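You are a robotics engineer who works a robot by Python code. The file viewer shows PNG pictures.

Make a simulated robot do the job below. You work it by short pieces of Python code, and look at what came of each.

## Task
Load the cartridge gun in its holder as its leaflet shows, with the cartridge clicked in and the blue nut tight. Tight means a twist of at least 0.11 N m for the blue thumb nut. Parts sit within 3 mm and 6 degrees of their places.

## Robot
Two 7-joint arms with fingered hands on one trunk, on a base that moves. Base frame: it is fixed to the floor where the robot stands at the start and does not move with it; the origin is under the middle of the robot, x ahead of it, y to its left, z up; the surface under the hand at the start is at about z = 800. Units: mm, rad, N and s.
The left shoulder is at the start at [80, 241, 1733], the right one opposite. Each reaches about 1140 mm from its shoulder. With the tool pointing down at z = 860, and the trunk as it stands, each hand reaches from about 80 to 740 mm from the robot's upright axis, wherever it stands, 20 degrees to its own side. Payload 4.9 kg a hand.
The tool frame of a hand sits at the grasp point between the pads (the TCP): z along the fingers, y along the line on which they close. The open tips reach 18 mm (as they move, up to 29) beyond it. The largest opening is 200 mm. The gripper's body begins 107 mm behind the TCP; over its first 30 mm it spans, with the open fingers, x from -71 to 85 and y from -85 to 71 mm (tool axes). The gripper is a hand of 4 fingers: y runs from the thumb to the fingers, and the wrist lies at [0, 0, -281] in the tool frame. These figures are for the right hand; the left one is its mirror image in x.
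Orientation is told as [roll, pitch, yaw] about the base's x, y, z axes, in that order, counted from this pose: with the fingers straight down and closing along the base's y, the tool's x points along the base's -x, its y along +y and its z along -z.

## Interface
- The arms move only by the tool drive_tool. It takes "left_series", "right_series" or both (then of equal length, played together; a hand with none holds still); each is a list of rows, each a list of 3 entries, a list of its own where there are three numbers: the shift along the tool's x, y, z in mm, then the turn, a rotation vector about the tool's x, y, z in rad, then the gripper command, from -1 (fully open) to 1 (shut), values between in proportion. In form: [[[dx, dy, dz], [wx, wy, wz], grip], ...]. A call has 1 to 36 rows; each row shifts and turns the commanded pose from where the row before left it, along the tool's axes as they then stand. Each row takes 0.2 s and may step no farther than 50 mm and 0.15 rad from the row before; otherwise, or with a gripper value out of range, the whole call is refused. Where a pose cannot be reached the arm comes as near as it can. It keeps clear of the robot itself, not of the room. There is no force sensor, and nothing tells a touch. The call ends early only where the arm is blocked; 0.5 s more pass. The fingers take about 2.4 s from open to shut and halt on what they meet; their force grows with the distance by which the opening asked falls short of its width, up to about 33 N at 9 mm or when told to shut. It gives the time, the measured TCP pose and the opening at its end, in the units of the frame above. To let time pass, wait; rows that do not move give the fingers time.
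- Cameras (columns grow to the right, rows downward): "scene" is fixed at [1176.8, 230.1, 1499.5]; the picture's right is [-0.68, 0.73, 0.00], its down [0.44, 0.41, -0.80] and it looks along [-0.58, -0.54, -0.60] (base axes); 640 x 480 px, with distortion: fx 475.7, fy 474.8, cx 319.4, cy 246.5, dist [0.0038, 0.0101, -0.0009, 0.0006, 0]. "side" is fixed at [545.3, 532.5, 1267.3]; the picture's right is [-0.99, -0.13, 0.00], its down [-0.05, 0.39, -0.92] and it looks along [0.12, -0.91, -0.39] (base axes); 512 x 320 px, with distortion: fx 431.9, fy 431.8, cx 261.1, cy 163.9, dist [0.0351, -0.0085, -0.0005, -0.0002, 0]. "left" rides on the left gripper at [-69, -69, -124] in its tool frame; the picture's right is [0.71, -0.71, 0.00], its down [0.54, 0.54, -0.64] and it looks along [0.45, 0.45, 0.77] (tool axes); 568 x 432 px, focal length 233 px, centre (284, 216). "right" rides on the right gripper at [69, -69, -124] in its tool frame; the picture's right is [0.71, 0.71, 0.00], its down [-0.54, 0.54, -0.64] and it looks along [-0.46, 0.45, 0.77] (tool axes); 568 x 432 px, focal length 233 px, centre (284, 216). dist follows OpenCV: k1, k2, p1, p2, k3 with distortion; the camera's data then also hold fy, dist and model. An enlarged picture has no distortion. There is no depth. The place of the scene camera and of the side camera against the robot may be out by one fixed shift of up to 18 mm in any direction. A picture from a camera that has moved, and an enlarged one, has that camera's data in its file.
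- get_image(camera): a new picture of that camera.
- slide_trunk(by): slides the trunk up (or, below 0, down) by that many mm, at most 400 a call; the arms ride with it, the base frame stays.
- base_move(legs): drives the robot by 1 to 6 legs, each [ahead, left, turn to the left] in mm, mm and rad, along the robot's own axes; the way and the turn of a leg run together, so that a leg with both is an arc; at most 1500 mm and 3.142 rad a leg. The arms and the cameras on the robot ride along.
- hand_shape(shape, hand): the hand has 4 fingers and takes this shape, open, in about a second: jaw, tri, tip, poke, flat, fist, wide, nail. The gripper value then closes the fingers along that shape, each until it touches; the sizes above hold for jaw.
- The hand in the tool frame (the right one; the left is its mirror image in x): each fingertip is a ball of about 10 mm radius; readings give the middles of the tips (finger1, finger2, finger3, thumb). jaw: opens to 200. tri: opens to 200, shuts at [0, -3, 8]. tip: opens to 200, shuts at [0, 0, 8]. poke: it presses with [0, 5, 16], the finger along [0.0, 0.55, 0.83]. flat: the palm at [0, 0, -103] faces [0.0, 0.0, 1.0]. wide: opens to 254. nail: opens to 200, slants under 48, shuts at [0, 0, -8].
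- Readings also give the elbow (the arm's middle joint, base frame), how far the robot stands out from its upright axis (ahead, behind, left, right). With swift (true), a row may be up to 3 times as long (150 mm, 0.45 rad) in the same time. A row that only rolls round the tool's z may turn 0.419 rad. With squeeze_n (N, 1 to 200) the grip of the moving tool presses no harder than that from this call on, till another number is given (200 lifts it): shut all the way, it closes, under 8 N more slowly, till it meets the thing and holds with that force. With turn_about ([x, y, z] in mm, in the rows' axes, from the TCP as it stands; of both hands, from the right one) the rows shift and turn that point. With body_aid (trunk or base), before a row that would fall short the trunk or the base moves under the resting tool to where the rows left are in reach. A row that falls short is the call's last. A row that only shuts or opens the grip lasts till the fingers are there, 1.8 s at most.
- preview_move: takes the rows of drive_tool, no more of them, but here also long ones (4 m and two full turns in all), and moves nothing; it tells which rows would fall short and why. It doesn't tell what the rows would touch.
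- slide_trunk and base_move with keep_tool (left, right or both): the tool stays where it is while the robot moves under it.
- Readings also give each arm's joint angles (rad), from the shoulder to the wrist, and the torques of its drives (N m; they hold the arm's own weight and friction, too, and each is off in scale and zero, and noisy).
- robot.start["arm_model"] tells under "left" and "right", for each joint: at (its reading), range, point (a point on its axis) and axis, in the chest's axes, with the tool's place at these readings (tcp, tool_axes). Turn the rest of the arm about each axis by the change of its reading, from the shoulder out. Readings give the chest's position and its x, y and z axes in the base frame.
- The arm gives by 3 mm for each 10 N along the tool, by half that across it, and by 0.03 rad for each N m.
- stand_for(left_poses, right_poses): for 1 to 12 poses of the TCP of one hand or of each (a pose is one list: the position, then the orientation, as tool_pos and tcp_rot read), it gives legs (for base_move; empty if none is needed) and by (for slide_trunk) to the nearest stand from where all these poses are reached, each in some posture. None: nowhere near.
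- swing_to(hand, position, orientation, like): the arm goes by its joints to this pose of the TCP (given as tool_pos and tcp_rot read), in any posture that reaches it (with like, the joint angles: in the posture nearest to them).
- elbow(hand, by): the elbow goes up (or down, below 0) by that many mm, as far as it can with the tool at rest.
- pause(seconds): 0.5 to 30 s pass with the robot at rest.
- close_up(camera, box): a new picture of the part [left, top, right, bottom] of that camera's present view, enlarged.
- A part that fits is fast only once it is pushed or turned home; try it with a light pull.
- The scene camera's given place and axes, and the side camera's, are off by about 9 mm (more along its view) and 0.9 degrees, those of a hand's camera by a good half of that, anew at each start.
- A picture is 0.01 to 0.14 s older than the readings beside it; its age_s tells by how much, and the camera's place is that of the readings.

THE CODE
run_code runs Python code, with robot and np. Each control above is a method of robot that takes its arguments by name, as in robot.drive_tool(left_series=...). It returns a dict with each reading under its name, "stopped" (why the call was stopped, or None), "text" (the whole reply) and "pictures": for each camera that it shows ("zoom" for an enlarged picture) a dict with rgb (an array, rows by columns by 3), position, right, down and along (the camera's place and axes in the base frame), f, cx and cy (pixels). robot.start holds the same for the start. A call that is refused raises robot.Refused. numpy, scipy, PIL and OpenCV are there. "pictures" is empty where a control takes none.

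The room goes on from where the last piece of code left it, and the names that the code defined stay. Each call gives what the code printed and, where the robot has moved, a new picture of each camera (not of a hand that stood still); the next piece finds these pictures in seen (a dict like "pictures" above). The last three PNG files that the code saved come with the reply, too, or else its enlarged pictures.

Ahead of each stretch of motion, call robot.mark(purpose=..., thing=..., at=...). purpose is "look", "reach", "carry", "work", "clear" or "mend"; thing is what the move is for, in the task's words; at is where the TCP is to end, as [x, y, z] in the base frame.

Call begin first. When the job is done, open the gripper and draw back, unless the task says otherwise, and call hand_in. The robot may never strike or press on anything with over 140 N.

Request:
begin()

```text
The code runs in /workdir/runs/start0.
t: 0.0
left_tool_pos: [631.1, 68.5, 1181.5]
left_tcp_rot: [0.002, 0.0, 0.0]
left_finger_gap: 199.9
left_shape: jaw
left_fingertips: [[-109.5, -0.3, 8.3], [0.1, 110.3, 8.9], [109.8, -0.2, 7.5], [-0.2, -109.9, 7.6]]
left_joint angles: [-0.504, 0.339, 0.253, 1.689, -0.093, -2.014, 1.796]
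left_joint torques: [3.7, 24.51, 2.1, 9.84, -0.24, 0.0, 0.05]
left_elbow: [249.0, 159.4, 1327.0]
right_tool_pos: [475.8, -512.5, 1118.6]
right_tcp_rot: [0.003, 0.002, 0.002]
right_finger_gap: 199.8
right_shape: jaw
right_fingertips: [[109.0, 0.2, 8.4], [0.2, 109.1, 8.1], [-109.2, 0.2, 7.9], [0.5, -110.1, 8.2]]
right_joint angles: [0.506, 0.077, 0.101, 1.862, -0.007, -1.937, -2.182]
right_joint torques: [0.88, 24.08, -1.39, 10.22, 0.02, 0.03, -0.01]
right_elbow: [144.9, -281.9, 1291.2]
trunk travel left (down, up): [-751.0, 89.0]
robot x, y, heading: [1.4, -2.3, 0.001]
stands out: [753.0, 300.0, 345.0, 633.0]
chest position: [6.0, -1.7, 1732.7]
chest axes: [[1.0, 0.0, -0.0033], [0.0, 1.0, 0.0013], [0.0033, -0.0013, 1.0]]
at 0 s; pictures: scene, right, left, side
```

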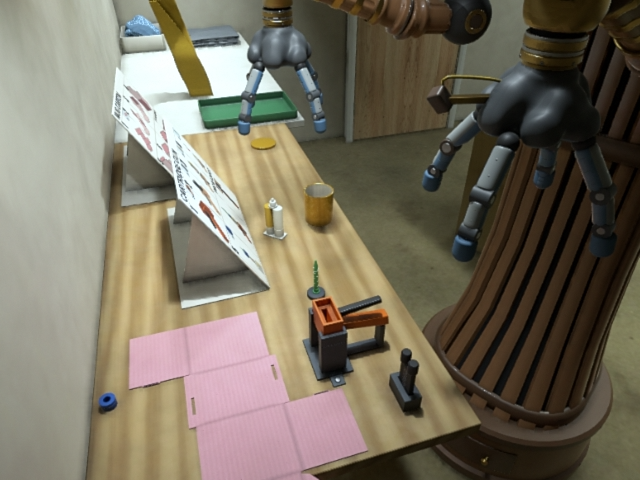

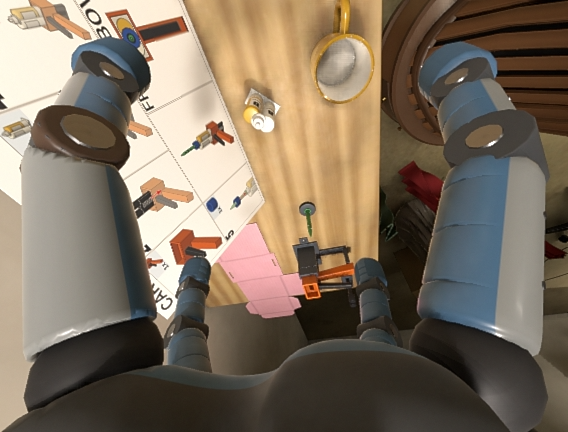

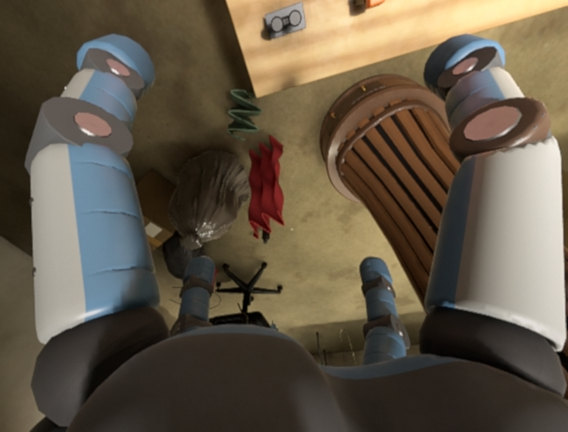

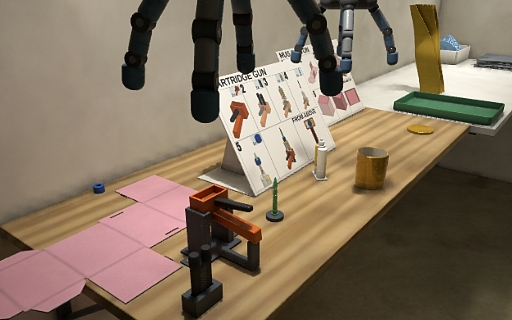

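```python
print(robot.start.keys())
for k,v in robot.start['pictures'].items():
    print(k,{a:b for a,b in v.items() if a!='rgb'})
r=robot.close_up(camera='side',box=[210,50,350,200])
r=robot.close_up(camera='right',box=[130,80,280,300])
r=robot.close_up(camera='side',box=[160,160,310,320])
print(r['text'])
```

```text
dict_keys(['stopped', 'text', 't', 'left_tool_pos', 'left_tcp_rot', 'left_finger_gap', 'left_shape', 'left_fingertips', 'left_joint angles', 'left_joint torques', 'left_elbow', 'right_tool_pos', 'right_tcp_rot', 'right_finger_gap', 'right_shape', 'right_fingertips', 'right_joint angles', 'right_joint torques', 'right_elbow', 'trunk travel left (down, up)', 'robot x, y, heading', 'stands out', 'chest position', 'chest axes', 'pictures', 'arm_model'])
scene {'position': array([1176.8,  230.1, 1499.5]), 'right': array([-0.6825,  0.7309,  0.    ]), 'down': array([ 0.4408,  0.4116, -0.7977]), 'along': array([-0.5831, -0.5444, -0.603 ]), 'f': 475.7, 'cx': 319.4, 'cy': 246.5, 'fy': 474.8, 'dist': array([ 0.0038,  0.0101, -0.0009,  0.0006,  0.    ]), 'model': 'radial', 'age_s': 0.101}
right {'position': array([ 406.2, -580.8, 1240.1]), 'right': array([-0.7064,  0.7078,  0.001 ]), 'down': array([0.5427, 0.5408, 0.6427]), 'along': array([ 0.4543,  0.4545, -0.7661]), 'f': 233.0, 'cx': 284.0, 'cy': 216.0, 'age_s': 0.044}
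left {'position': array([ 702. ,   -1.6, 1305.7]), 'right': array([-7.072e-01, -7.070e-01,  6.000e-04]), 'down': array([-0.5402,  0.5409,  0.6446]), 'along': array([-0.4561,  0.4556, -0.7645]), 'f': 233.0, 'cx': 284.0, 'cy': 216.0, 'age_s': 0.051}
side {'position': array([ 545.3,  532.5, 1267.3]), 'right': array([-0.9912, -0.1323,  0.    ]), 'down': array([-0.0514,  0.3854, -0.9213]), 'along': array([ 0.1219, -0.9132, -0.3888]), 'f': 431.9, 'cx': 261.1, 'cy': 163.9, 'fy': 431.8, 'dist': array([ 0.0351, -0.0085, -0.0005, -0.0002,  0.    ]), 'model': 'radial', 'age_s': 0.108}
2.01 times; it has an f, cx and cy of its own
at 0 s; pictures: 002_zoom.png, 003_zoom.png, 004_zoom.png
```

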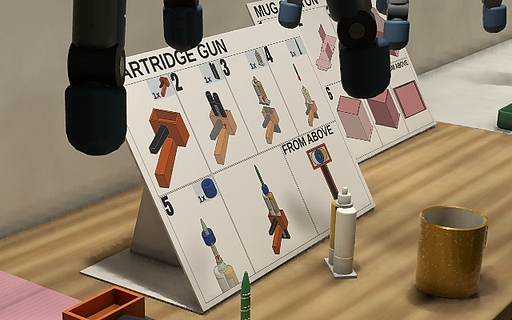

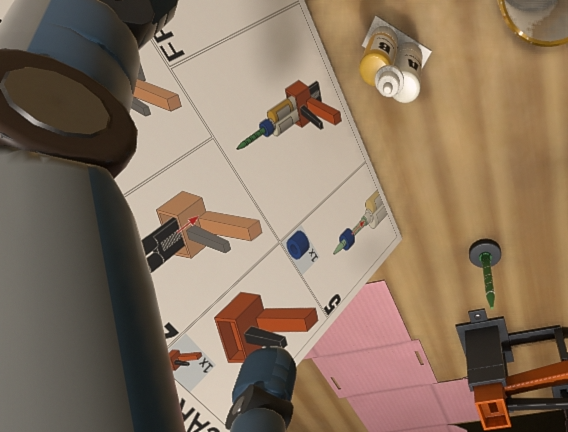

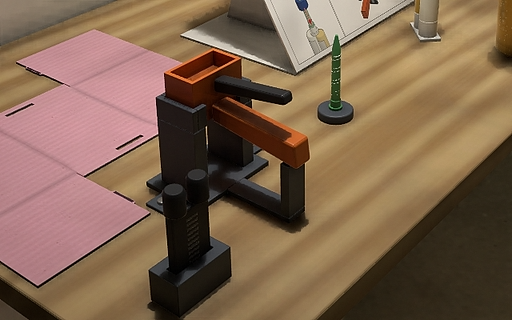

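```python
r=robot.close_up(camera='side',box=[220,70,305,140])
r=robot.close_up(camera='side',box=[265,65,350,135])
r=robot.close_up(camera='side',box=[240,115,340,200])
print(r['text'], r['pictures']['zoom']['rgb'].shape)
```

```text
3.76 times; it has an f, cx and cy of its own (320, 512, 3)
at 0 s; pictures: 005_zoom.png, 006_zoom.png, 007_zoom.png
```

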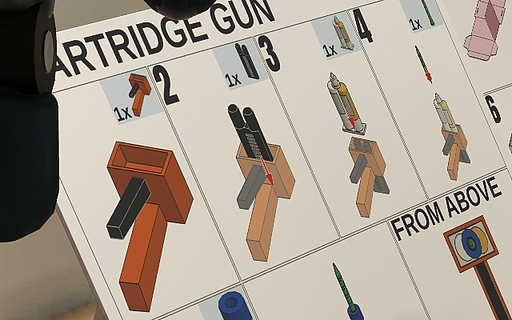

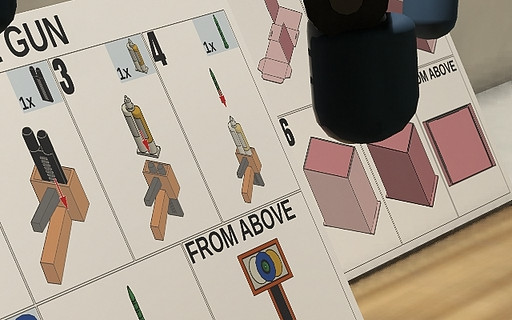

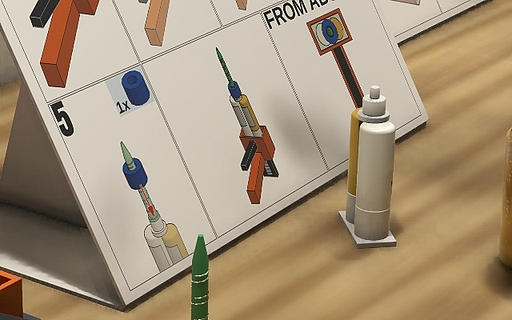

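```python
import cv2
from PIL import Image
from scipy.spatial.transform import Rotation as Rot
np.set_printoptions(precision=2,suppress=True,linewidth=150)
P0=robot.start['pictures']
def ray(p,u,v):
    fy=p.get('fy',p['f'])
    if 'dist' in p and p['dist'] is not None:
        K=np.array([[p['f'],0,p['cx']],[0,fy,p['cy']],[0,0,1]])
        x,y=cv2.undistortPoints(np.array([[[u,v]]],float),K,np.array(p['dist'],float))[0,0]
    else:
        x,y=(u-p['cx'])/p['f'],(v-p['cy'])/fy
    d=x*np.array(p['right'])+y*np.array(p['down'])+np.array(p['along'])
    return np.array(p['position'],float),d/np.linalg.norm(d)
def proj(p,X):
    X=np.atleast_2d(np.array(X,float))-np.array(p['position'])
    c=np.stack([X@np.array(p['right']),X@np.array(p['down']),X@np.array(p['along'])],1)
    fy=p.get('fy',p['f'])
    if 'dist' in p and p['dist'] is not None:
        K=np.array([[p['f'],0,p['cx']],[0,fy,p['cy']],[0,0,1]])
        return cv2.projectPoints(c.reshape(-1,1,3),np.zeros(3),np.zeros(3),K,np.array(p['dist'],float))[0][:,0]
    return np.stack([p['cx']+p['f']*c[:,0]/c[:,2],p['cy']+fy*c[:,1]/c[:,2]],1)
def onz(p,u,v,z):
    o,d=ray(p,u,v); return o+d*(z-o[2])/d[2]
def tri(obs):
    A=np.zeros((3,3));b=np.zeros(3);rs=[]
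    for p,u,v in obs:
        o,d=ray(p,u,v);M=np.eye(3)-np.outer(d,d);A+=M;b+=M@o;rs.append((o,M))
    X=np.linalg.solve(A,b)
    return X,np.array([np.linalg.norm(M@(X-o)) for o,M in rs])
def zoom(cam,box):
    return robot.close_up(camera=cam,box=[int(round(b)) for b in box])['pictures']['zoom']
def save(img,name,scale=1):
    im=Image.fromarray(np.ascontiguousarray(img).astype(np.uint8))
    if scale!=1: im=im.resize((int(im.width*scale),int(im.height*scale)),Image.BICUBIC)
    im.save(name)
def mosaic(cam,box,k=6):
    # enlarged picture (undistorted pinhole) of box at k times
    base=robot.get_image(camera=cam)['pictures'][cam]
    H,W=base['rgb'].shape[:2]
    w,h=W/k,H/k
    l,t,r,b=box
    out=np.zeros((int((b-t)*k),int((r-l)*k),3),np.uint8)
    q=dict(position=base['position'],right=base['right'],down=base['down'],along=base['along'],f=base['f']*k,cx=(base['cx']-l)*k,cy=(base['cy']-t)*k)
    nx=int(np.ceil((r-l)/(w-6)));ny=int(np.ceil((b-t)/(h-6)))
    for i in range(nx):
        for j in range(ny):
            cx=l+(i+.5)*(r-l)/nx;cy=t+(j+.5)*(b-t)/ny
            x0=min(max(cx-w/2,0),W-w);y0=min(max(cy-h/2,0),H-h)
            z=zoom(cam,[x0,y0,x0+w,y0+h])
            Kz=np.array([[z['f'],0,z['cx']],[0,z.get('fy',z['f']),z['cy']],[0,0,1]]);Rz=np.array([z['right'],z['down'],z['along']])
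            Kq=np.array([[q['f'],0,q['cx']],[0,q['f'],q['cy']],[0,0,1]]);Rq=np.array([q['right'],q['down'],q['along']])
            Hm=Kq@Rq@Rz.T@np.linalg.inv(Kz)
            wi=cv2.warpPerspective(z['rgb'],Hm,(out.shape[1],out.shape[0]))
            m=cv2.warpPerspective(np.full(z['rgb'].shape[:2],255,np.uint8),Hm,(out.shape[1],out.shape[0]))
            m=cv2.erode((m==255).astype(np.uint8),np.ones((3,3)))>0
            out[m]=wi[m]
    q['rgb']=out
    return q
z=zoom('side',[220,70,305,123]);print({a:b for a,b in z.items() if a!='rgb'})
ms=mosaic('side',[200,55,345,205])
save(ms['rgb'],'leaf_side.png')
```

```text
{'position': array([ 545.3,  532.5, 1267.3]), 'right': array([-0.99, -0.13,  0.  ]), 'down': array([-0.05,  0.39, -0.92]), 'along': array([ 0.12, -0.91, -0.39]), 'f': 2603.7, 'cx': 247.3, 'cy': 565.7, 'age_s': 0.108}
at 0 s; pictures: leaf_side.png
```

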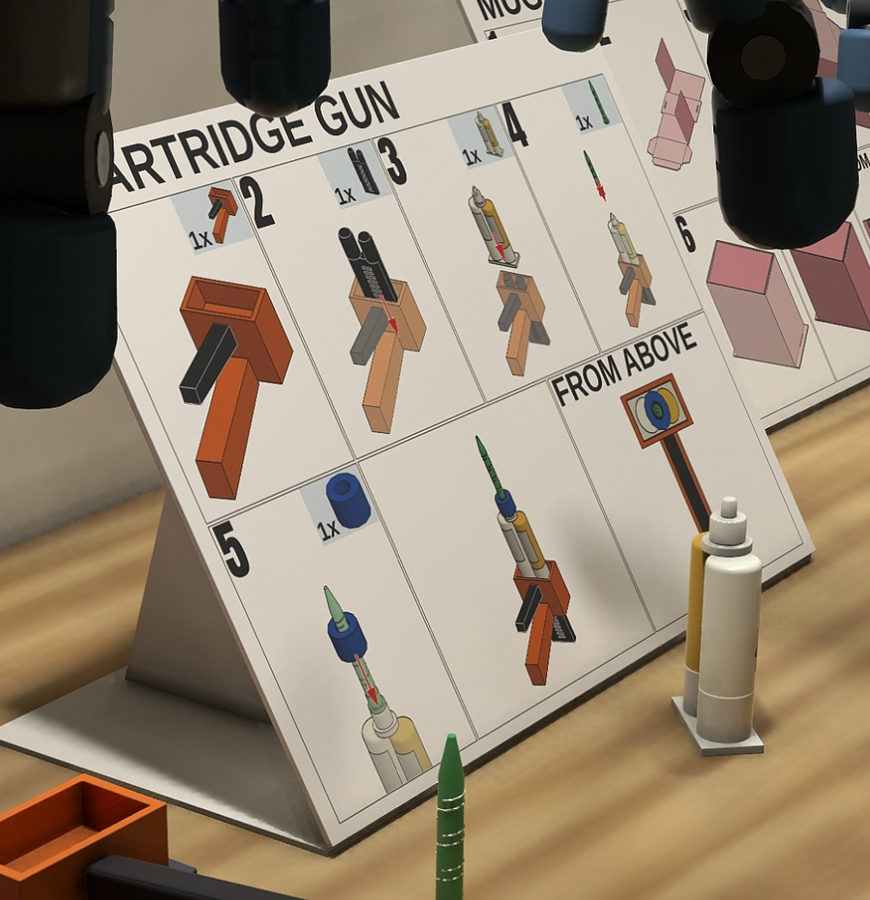

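```python
src=np.float32([[207,525],[702,311],[806,546],[340,822]])
dst=np.float32([[20,620],[1420,620],[1420,1130],[20,1130]])
Hm=cv2.getPerspectiveTransform(src,dst)
rect=cv2.warpPerspective(ms['rgb'],Hm,(1450,1150),flags=cv2.INTER_CUBIC)
save(rect,'leaf_rect.png')
mg=mosaic('side',[165,165,300,320]);save(mg['rgb'],'gun_side.png')
sg=mosaic('scene',[290,250,440,420]);save(sg['rgb'],'gun_scene.png')
```

```text
at 0 s; pictures: leaf_rect.png, gun_side.png, gun_scene.png
```

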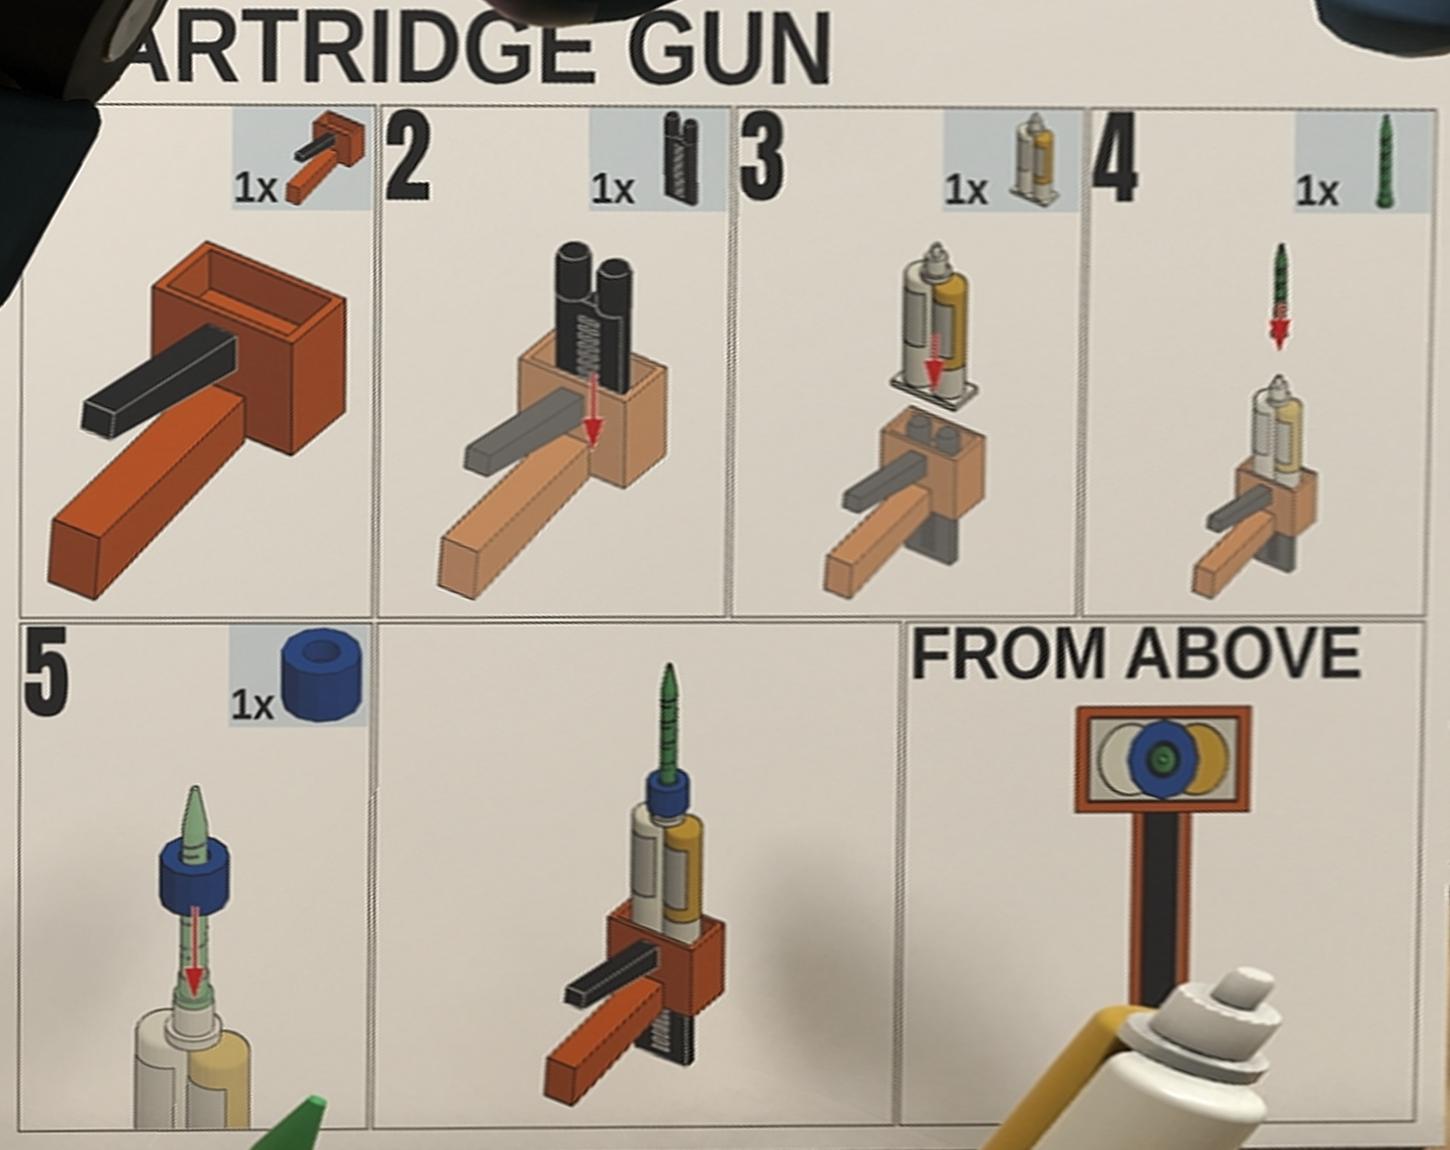

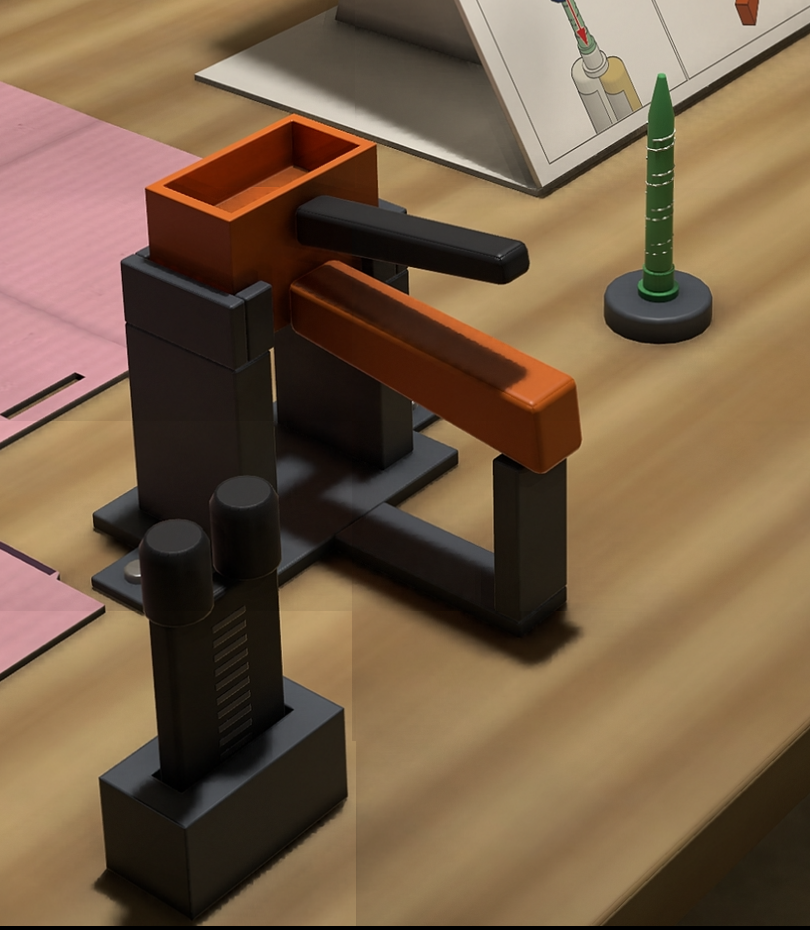

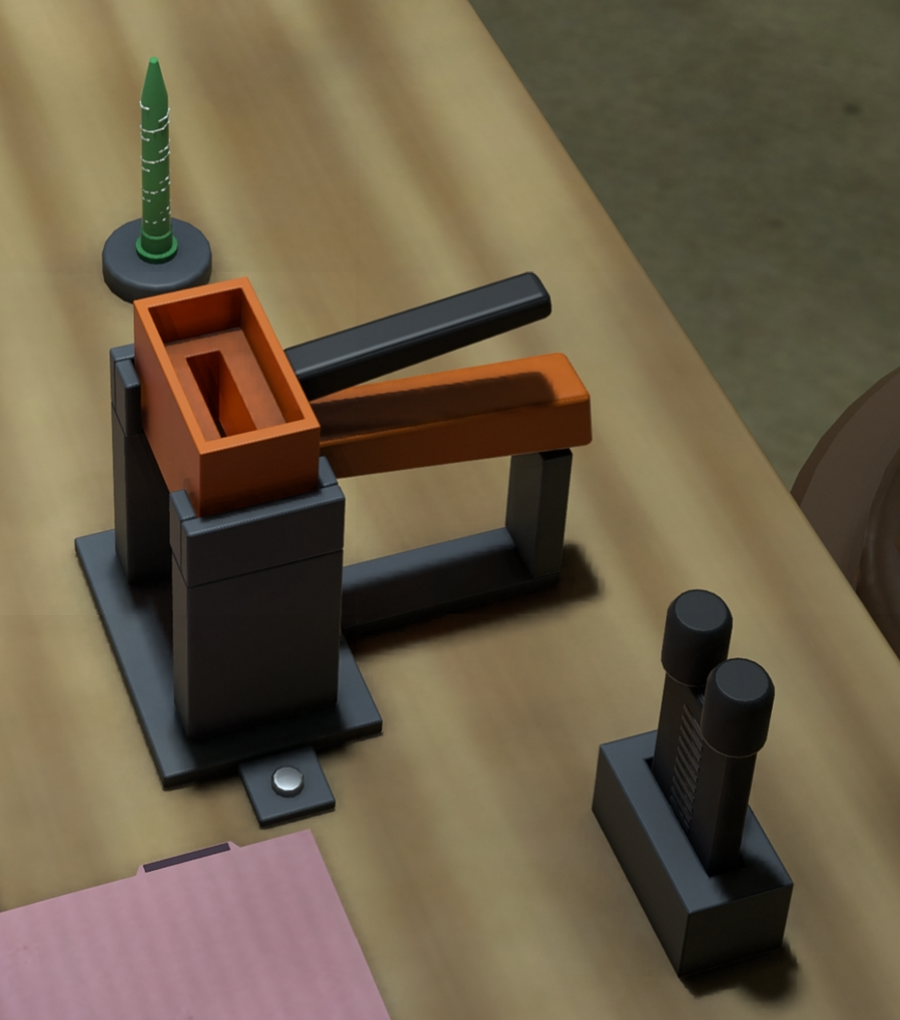

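```python
sc=mosaic('scene',[235,175,345,250]);save(sc['rgb'],'cart_scene.png',1.5)
sn=mosaic('scene',[65,370,170,440]);
rn=mosaic('side',[60,160,145,212])
rc=mosaic('right',[220,70,315,142])
save(np.vstack([sn['rgb'][:,:510],rn['rgb']]),'nut.png',1.3)
rg=mosaic('right',[270,190,380,320])
save(np.vstack([rc['rgb'],rg['rgb'][:,:570]]),'right.png')
```

```text
at 0 s; pictures: cart_scene.png, nut.png, right.png
```

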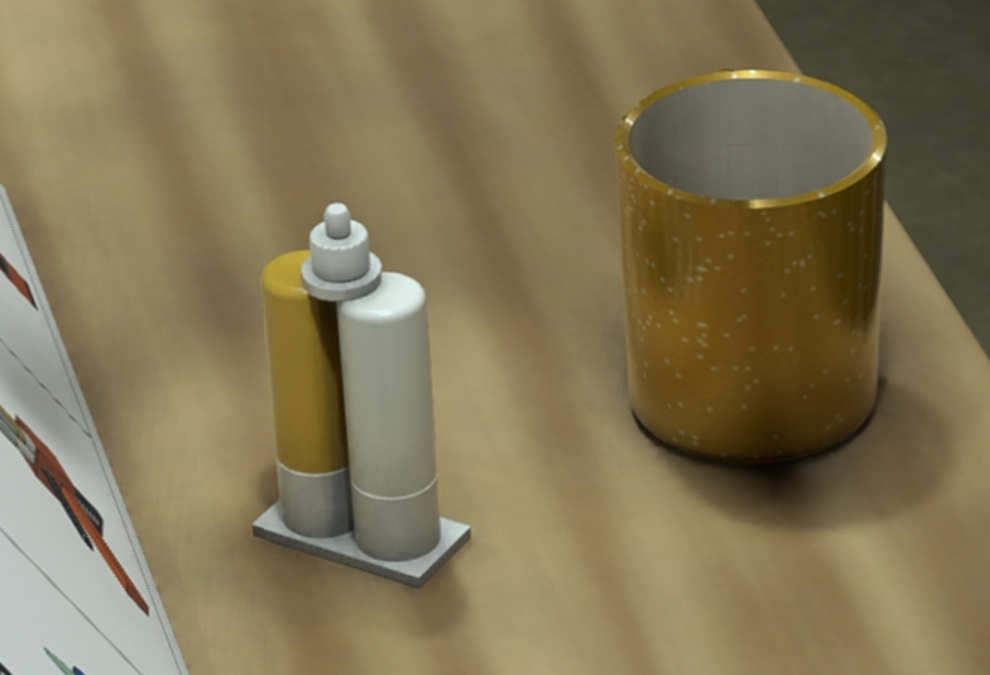

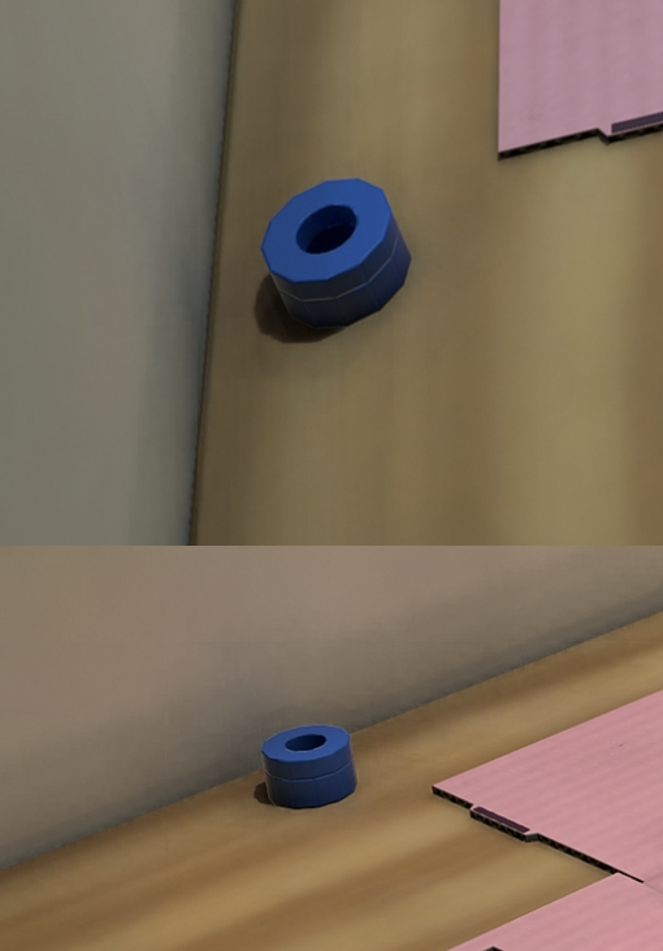

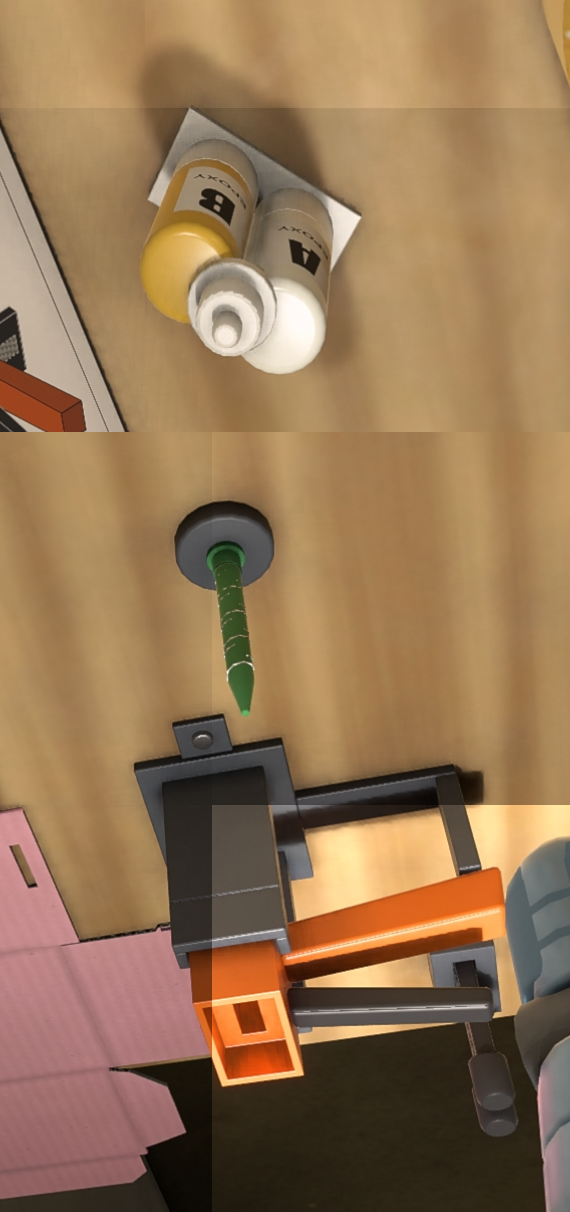

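```python
lg=mosaic('left',[250,0,400,60]);save(lg['rgb'],'left.png',1.5)
F={
'gA':[(sg,134,301),(mg,294,114),(rg,197,1003-432)],
'gB':[(sg,247,277),(mg,376,143),(rg,286,992-432)],
'gC':[(sg,319,427),(mg,229,221),(rg,303,1076-432)],
'gD':[(sg,201,454),(mg,146,187),(rg,222,1085-432)],
'noz':[(sg,153.5,59),(mg,661.5,74),(rg,245,712-432)],
'cart':[(sc,337/1.5,207/1.5),(ms,729,499),(rc,225,335)],
'p1':[(sg,699,610),(mg,244,492),(rg,493,1094-432)],
'p2':[(sg,741,680),(mg,176,536),(rg,497,1121-432)],
'nut':[(sn,326/1.3,229/1.3),(rn,306/1.3,742/1.3-420)],
}
for k,o in F.items():
    print(k,*tri(o), '| sc+side',*tri(o[:2]))
```

```text
gA [ 731.24 -197.55  910.51] [4.46 2.68 5.29] | sc+side [ 733.59 -200.9   909.78] [1.97 1.97]
gB [ 700.4  -179.27  911.16] [4.97 3.03 6.17] | sc+side [ 703.12 -183.11  910.06] [1.95 1.95]
gC [ 733.65 -124.22  910.88] [3.64 2.61 3.85] | sc+side [ 735.42 -126.67  910.06] [2.16 2.16]
gD [ 764.06 -142.21  910.41] [3.24 2.43 3.52] | sc+side [ 765.79 -144.08  910.22] [2. 2.]
noz [ 621.94 -292.79  887.29] [4.48 3.4  6.63] | sc+side [ 624.86 -296.    886.86] [1.55 1.55]
cart [ 525.18 -528.27  895.12] [4.64 5.06 9.07] | sc+side [ 529.74 -530.06  896.43] [0.81 0.81]
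p1 [701.32 -17.11 890.13] [2.65 3.8  3.05] | sc+side [703.36 -16.83 891.81] [2.67 2.67]
p2 [713.53   4.63 890.27] [2.39 3.45 2.72] | sc+side [715.35   4.92 891.9 ] [2.41 2.41]
nut [1066.93 -365.67  806.06] [0.36 0.36] | sc+side [1066.93 -365.67  806.06] [0.36 0.36]
at 0 s; pictures: left.png
```

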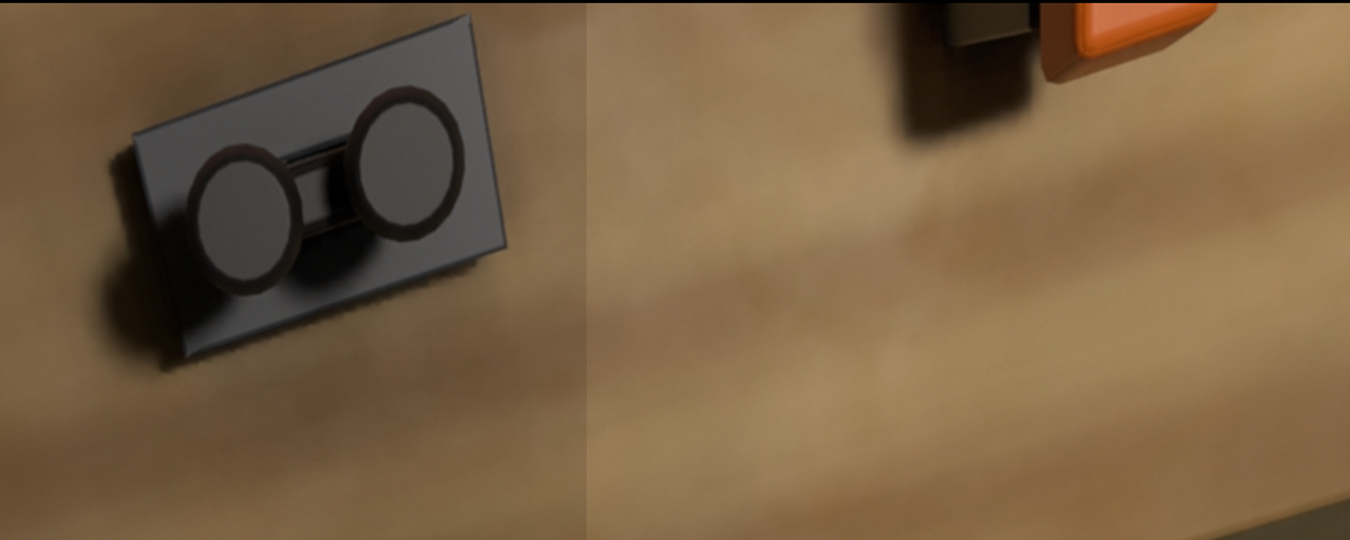

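```python
R0=np.diag([-1.,1,-1])
def Rtool(rpy): return Rot.from_euler('xyz',rpy).as_matrix()@R0
def pose(st,h): return np.array(st[h+'_tool_pos'],float),Rtool(st[h+'_tcp_rot'])
def tips(st,h):
    p,R=pose(st,h); return p+np.array(st[h+'_fingertips'])@R.T
S0=robot.start
def crop_at(cam,X,base,half=150,k=6):
    uv=proj(base,X)[0]
    H,W=base['rgb'].shape[:2];w,h=W/k,H/k
    x0=min(max(uv[0]-w/2,0),W-w);y0=min(max(uv[1]-h/2,0),H-h)
    z=zoom(cam,[x0,y0,x0+w,y0+h])
    c=proj(z,X)[0]
    q=dict(z);M=np.float32([[1,0,half-round(c[0])],[0,1,half-round(c[1])]])
    q['rgb']=cv2.warpAffine(z['rgb'],M,(2*half,2*half));q['cx']=z['cx']+M[0,2];q['cy']=z['cy']+M[1,2]
    return q
TC={}
for cam in ['scene','side']:
    rows=[]
    for h in ['left','right']:
        row=[]
        for i,X in enumerate(tips(S0,h)):
            q=crop_at(cam,X,P0[cam]);TC[cam,h,i]=q
            im=(255*(q['rgb']/255.)**0.6).astype(np.uint8);c=proj(q,X)[0];d=(X-q['position'])@q['along']
            cv2.circle(im,(int(c[0]),int(c[1])),int(10*q['f']/d),(255,0,0),1)
            row.append(im)
        rows.append(np.hstack(row))
    save(np.vstack(rows),f'tips_{cam}.png')
print(S0['arm_model'])
```

```text
{'left': {'at': [-0.5044, 0.33894, 0.25325, 1.6893, -0.09268, -2.01428, 1.79577], 'range': [[-1.8675, 1.8675], [-1.15192, 2.16421], [-2.56563, 2.56563], [0.03491, 2.56563], [-2.86234, 2.86234], [-2.00713, 2.00713], [-3.00197, 3.00197]], 'point': [[73.9, 243.4, 110.4], [74.2, 243.2, 0.1], [113.7, 221.5, -126.3], [243.8, 161.7, -407.7], [376.4, 127.4, -387.5], [622.9, 71.0, -265.6], [623.3, 70.9, -335.6]], 'axis': [[-0.0033, 0.0013, 1.0], [-0.4834, -0.8754, -0.0004], [-0.2941, 0.1619, 0.9419], [-0.2613, -0.9616, 0.0837], [-0.8781, 0.2008, -0.4342], [-0.2231, -0.9748, 0.0003], [-0.0055, 0.0016, 1.0]], 'slides':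 [False, False, False, False, False, False, False], 'tcp': [624.5, 70.6, -546.3], 'tool_axes': [[-1.0, 0.0, -0.0055], [0.0, 1.0, -0.0016], [0.0055, -0.0016, -1.0]]}, 'right': {'at': [0.50649, 0.07749, 0.10175, 1.86262, -0.00733, -1.93766, -2.18149], 'range': [[-1.8675, 1.8675], [-1.15192, 2.16421], [-2.56563, 2.56563], [0.03491, 2.56563], [-2.86234, 2.86234], [-2.00713, 2.00713], [-3.00197, 3.00197]], 'point': [[73.9, -238.5, 111.0], [74.2, -238.6, 0.7], [83.8, -243.9, -133.0], [139.9, -279.6, -441.7], [253.2, -358.6, -432.2], [467.3, -508.6, -330.1], [467.7, -508.7, -400.1]], 'axis': [[0.0033, -0.0013, -1.0], [-0.4851, -0.8745, -0.0005], [0.071, -0.0389, -0.9967], [-0.5711, -0.8208, -0.0087], [0.7628, -0.5346, 0.3638], [-0.5733, -0.8193, -0.0018], [0.0056, -0.0017, -1.0]], 'slides': [False, False, False, False, False, False, False], 'tcp': [468.9, -509.1, -610.8], 'tool_axes': [[-1.0, -0.0001, -0.0056], [0.0, 1.0, -0.0017], [0.0056, -0.0017, -1.0]]}}
at 0 s; pictures: tips_scene.png, tips_side.png
```

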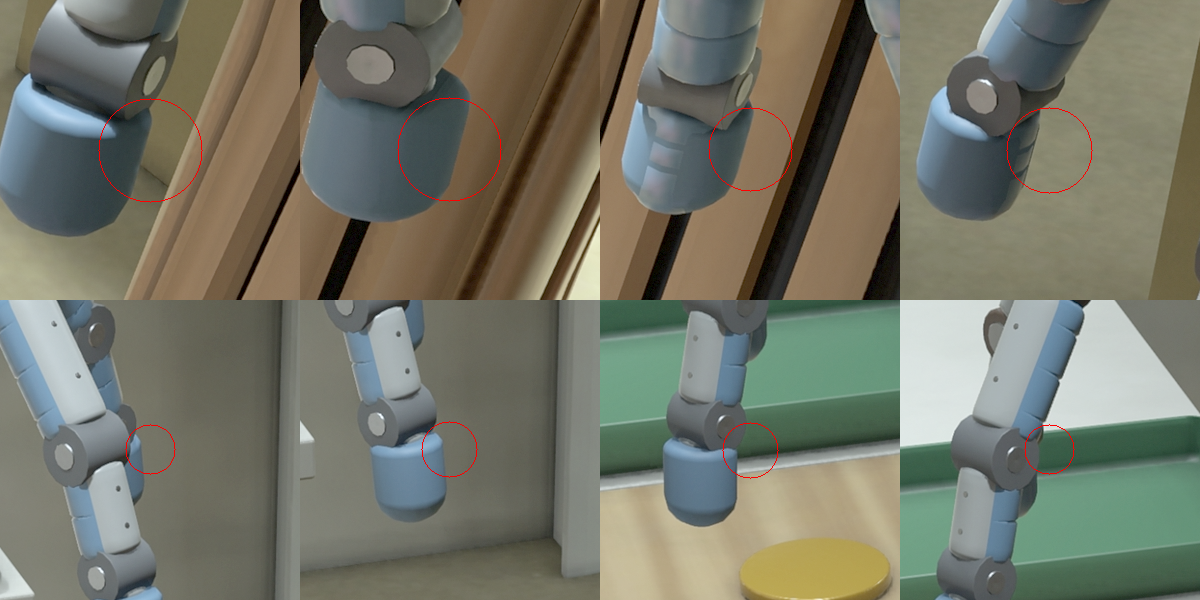

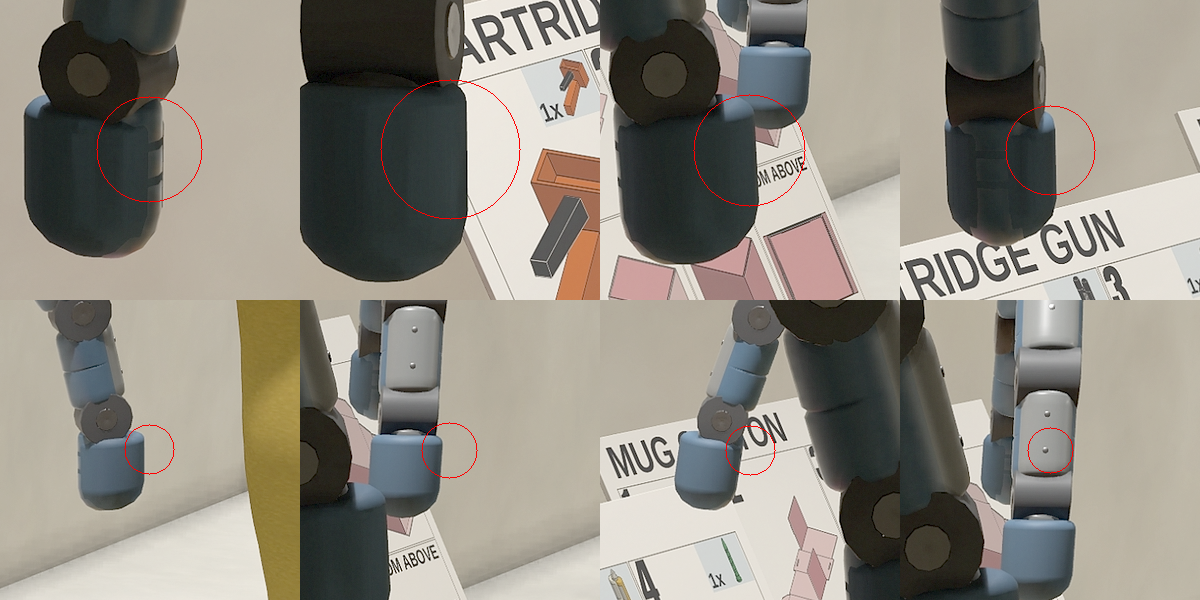

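```python
hs=mosaic('scene',[410,40,630,270],k=4);save(hs['rgb'],'hand_scene.png')
hr=mosaic('scene',[220,0,350,145],k=6);save(hr['rgb'],'handr_scene.png')
hd=mosaic('side',[105,0,410,130],k=4);save(hd['rgb'],'hand_side.png')
```

```text
at 0 s; pictures: hand_scene.png, handr_scene.png, hand_side.png
```

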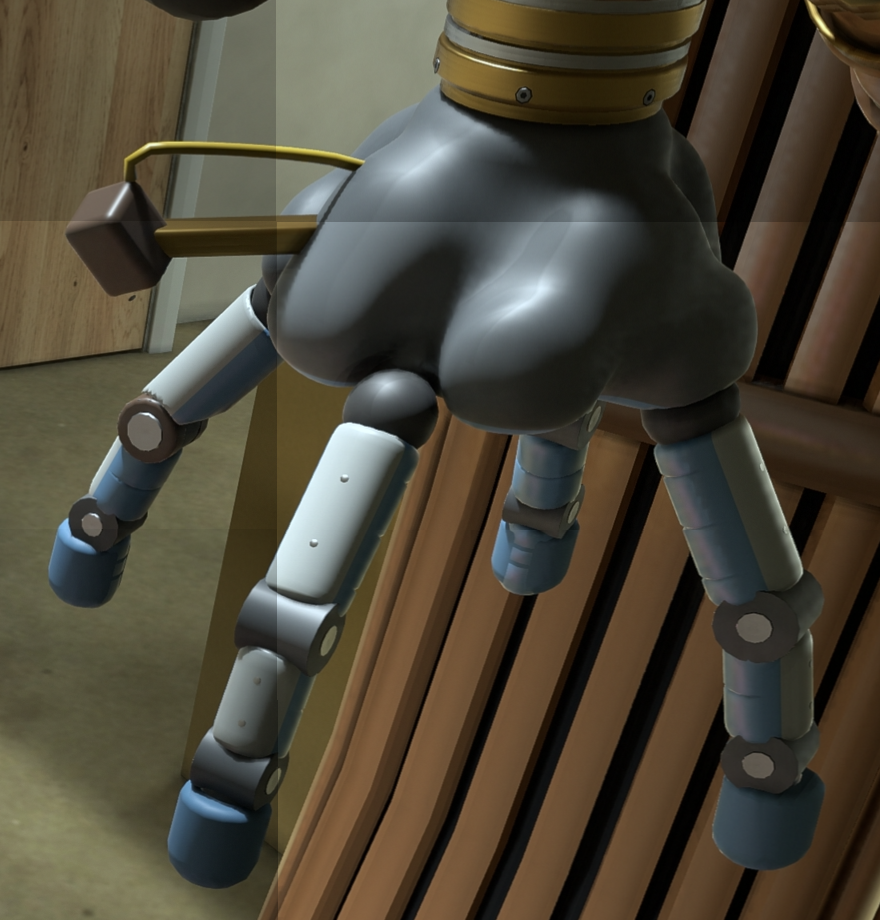

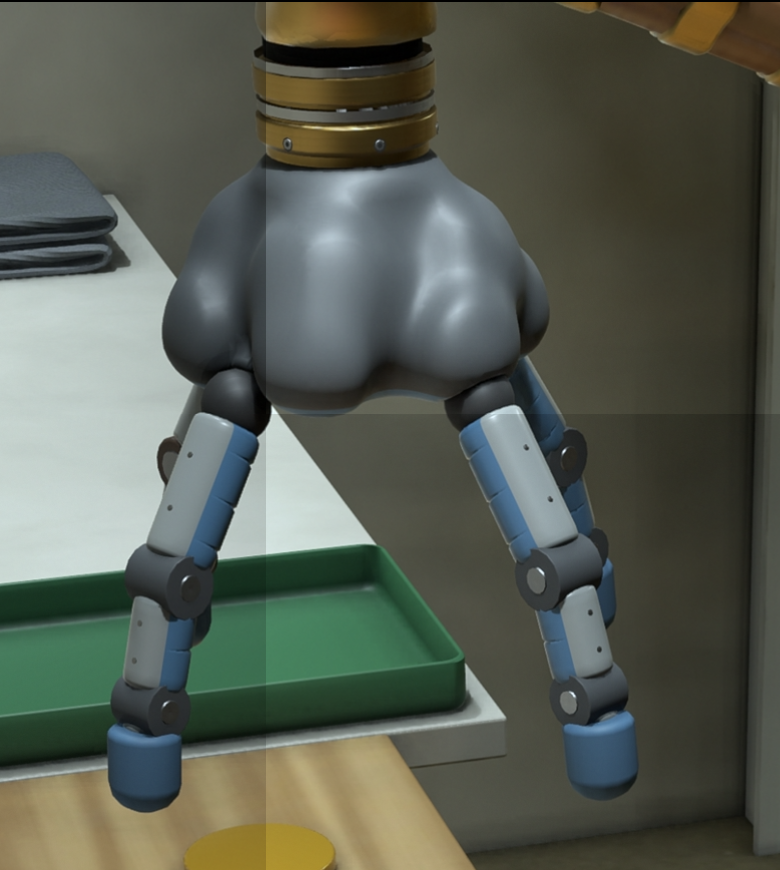

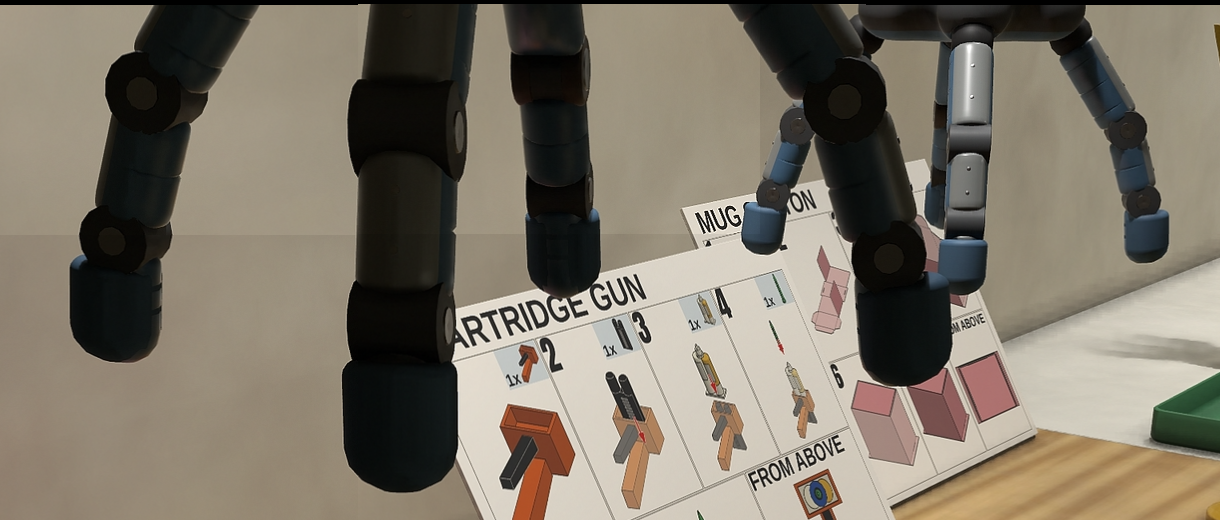

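```python
s1=mosaic('scene',[80,280,380,480],k=4);save(s1['rgb'],'s1.png')
d1=mosaic('side',[0,140,260,320],k=5);save(d1['rgb'],'d1.png')
r1=mosaic('right',[170,150,340,330],k=6);save(r1['rgb'],'r1.png')
```

```text
at 0 s; pictures: s1.png, d1.png, r1.png
```

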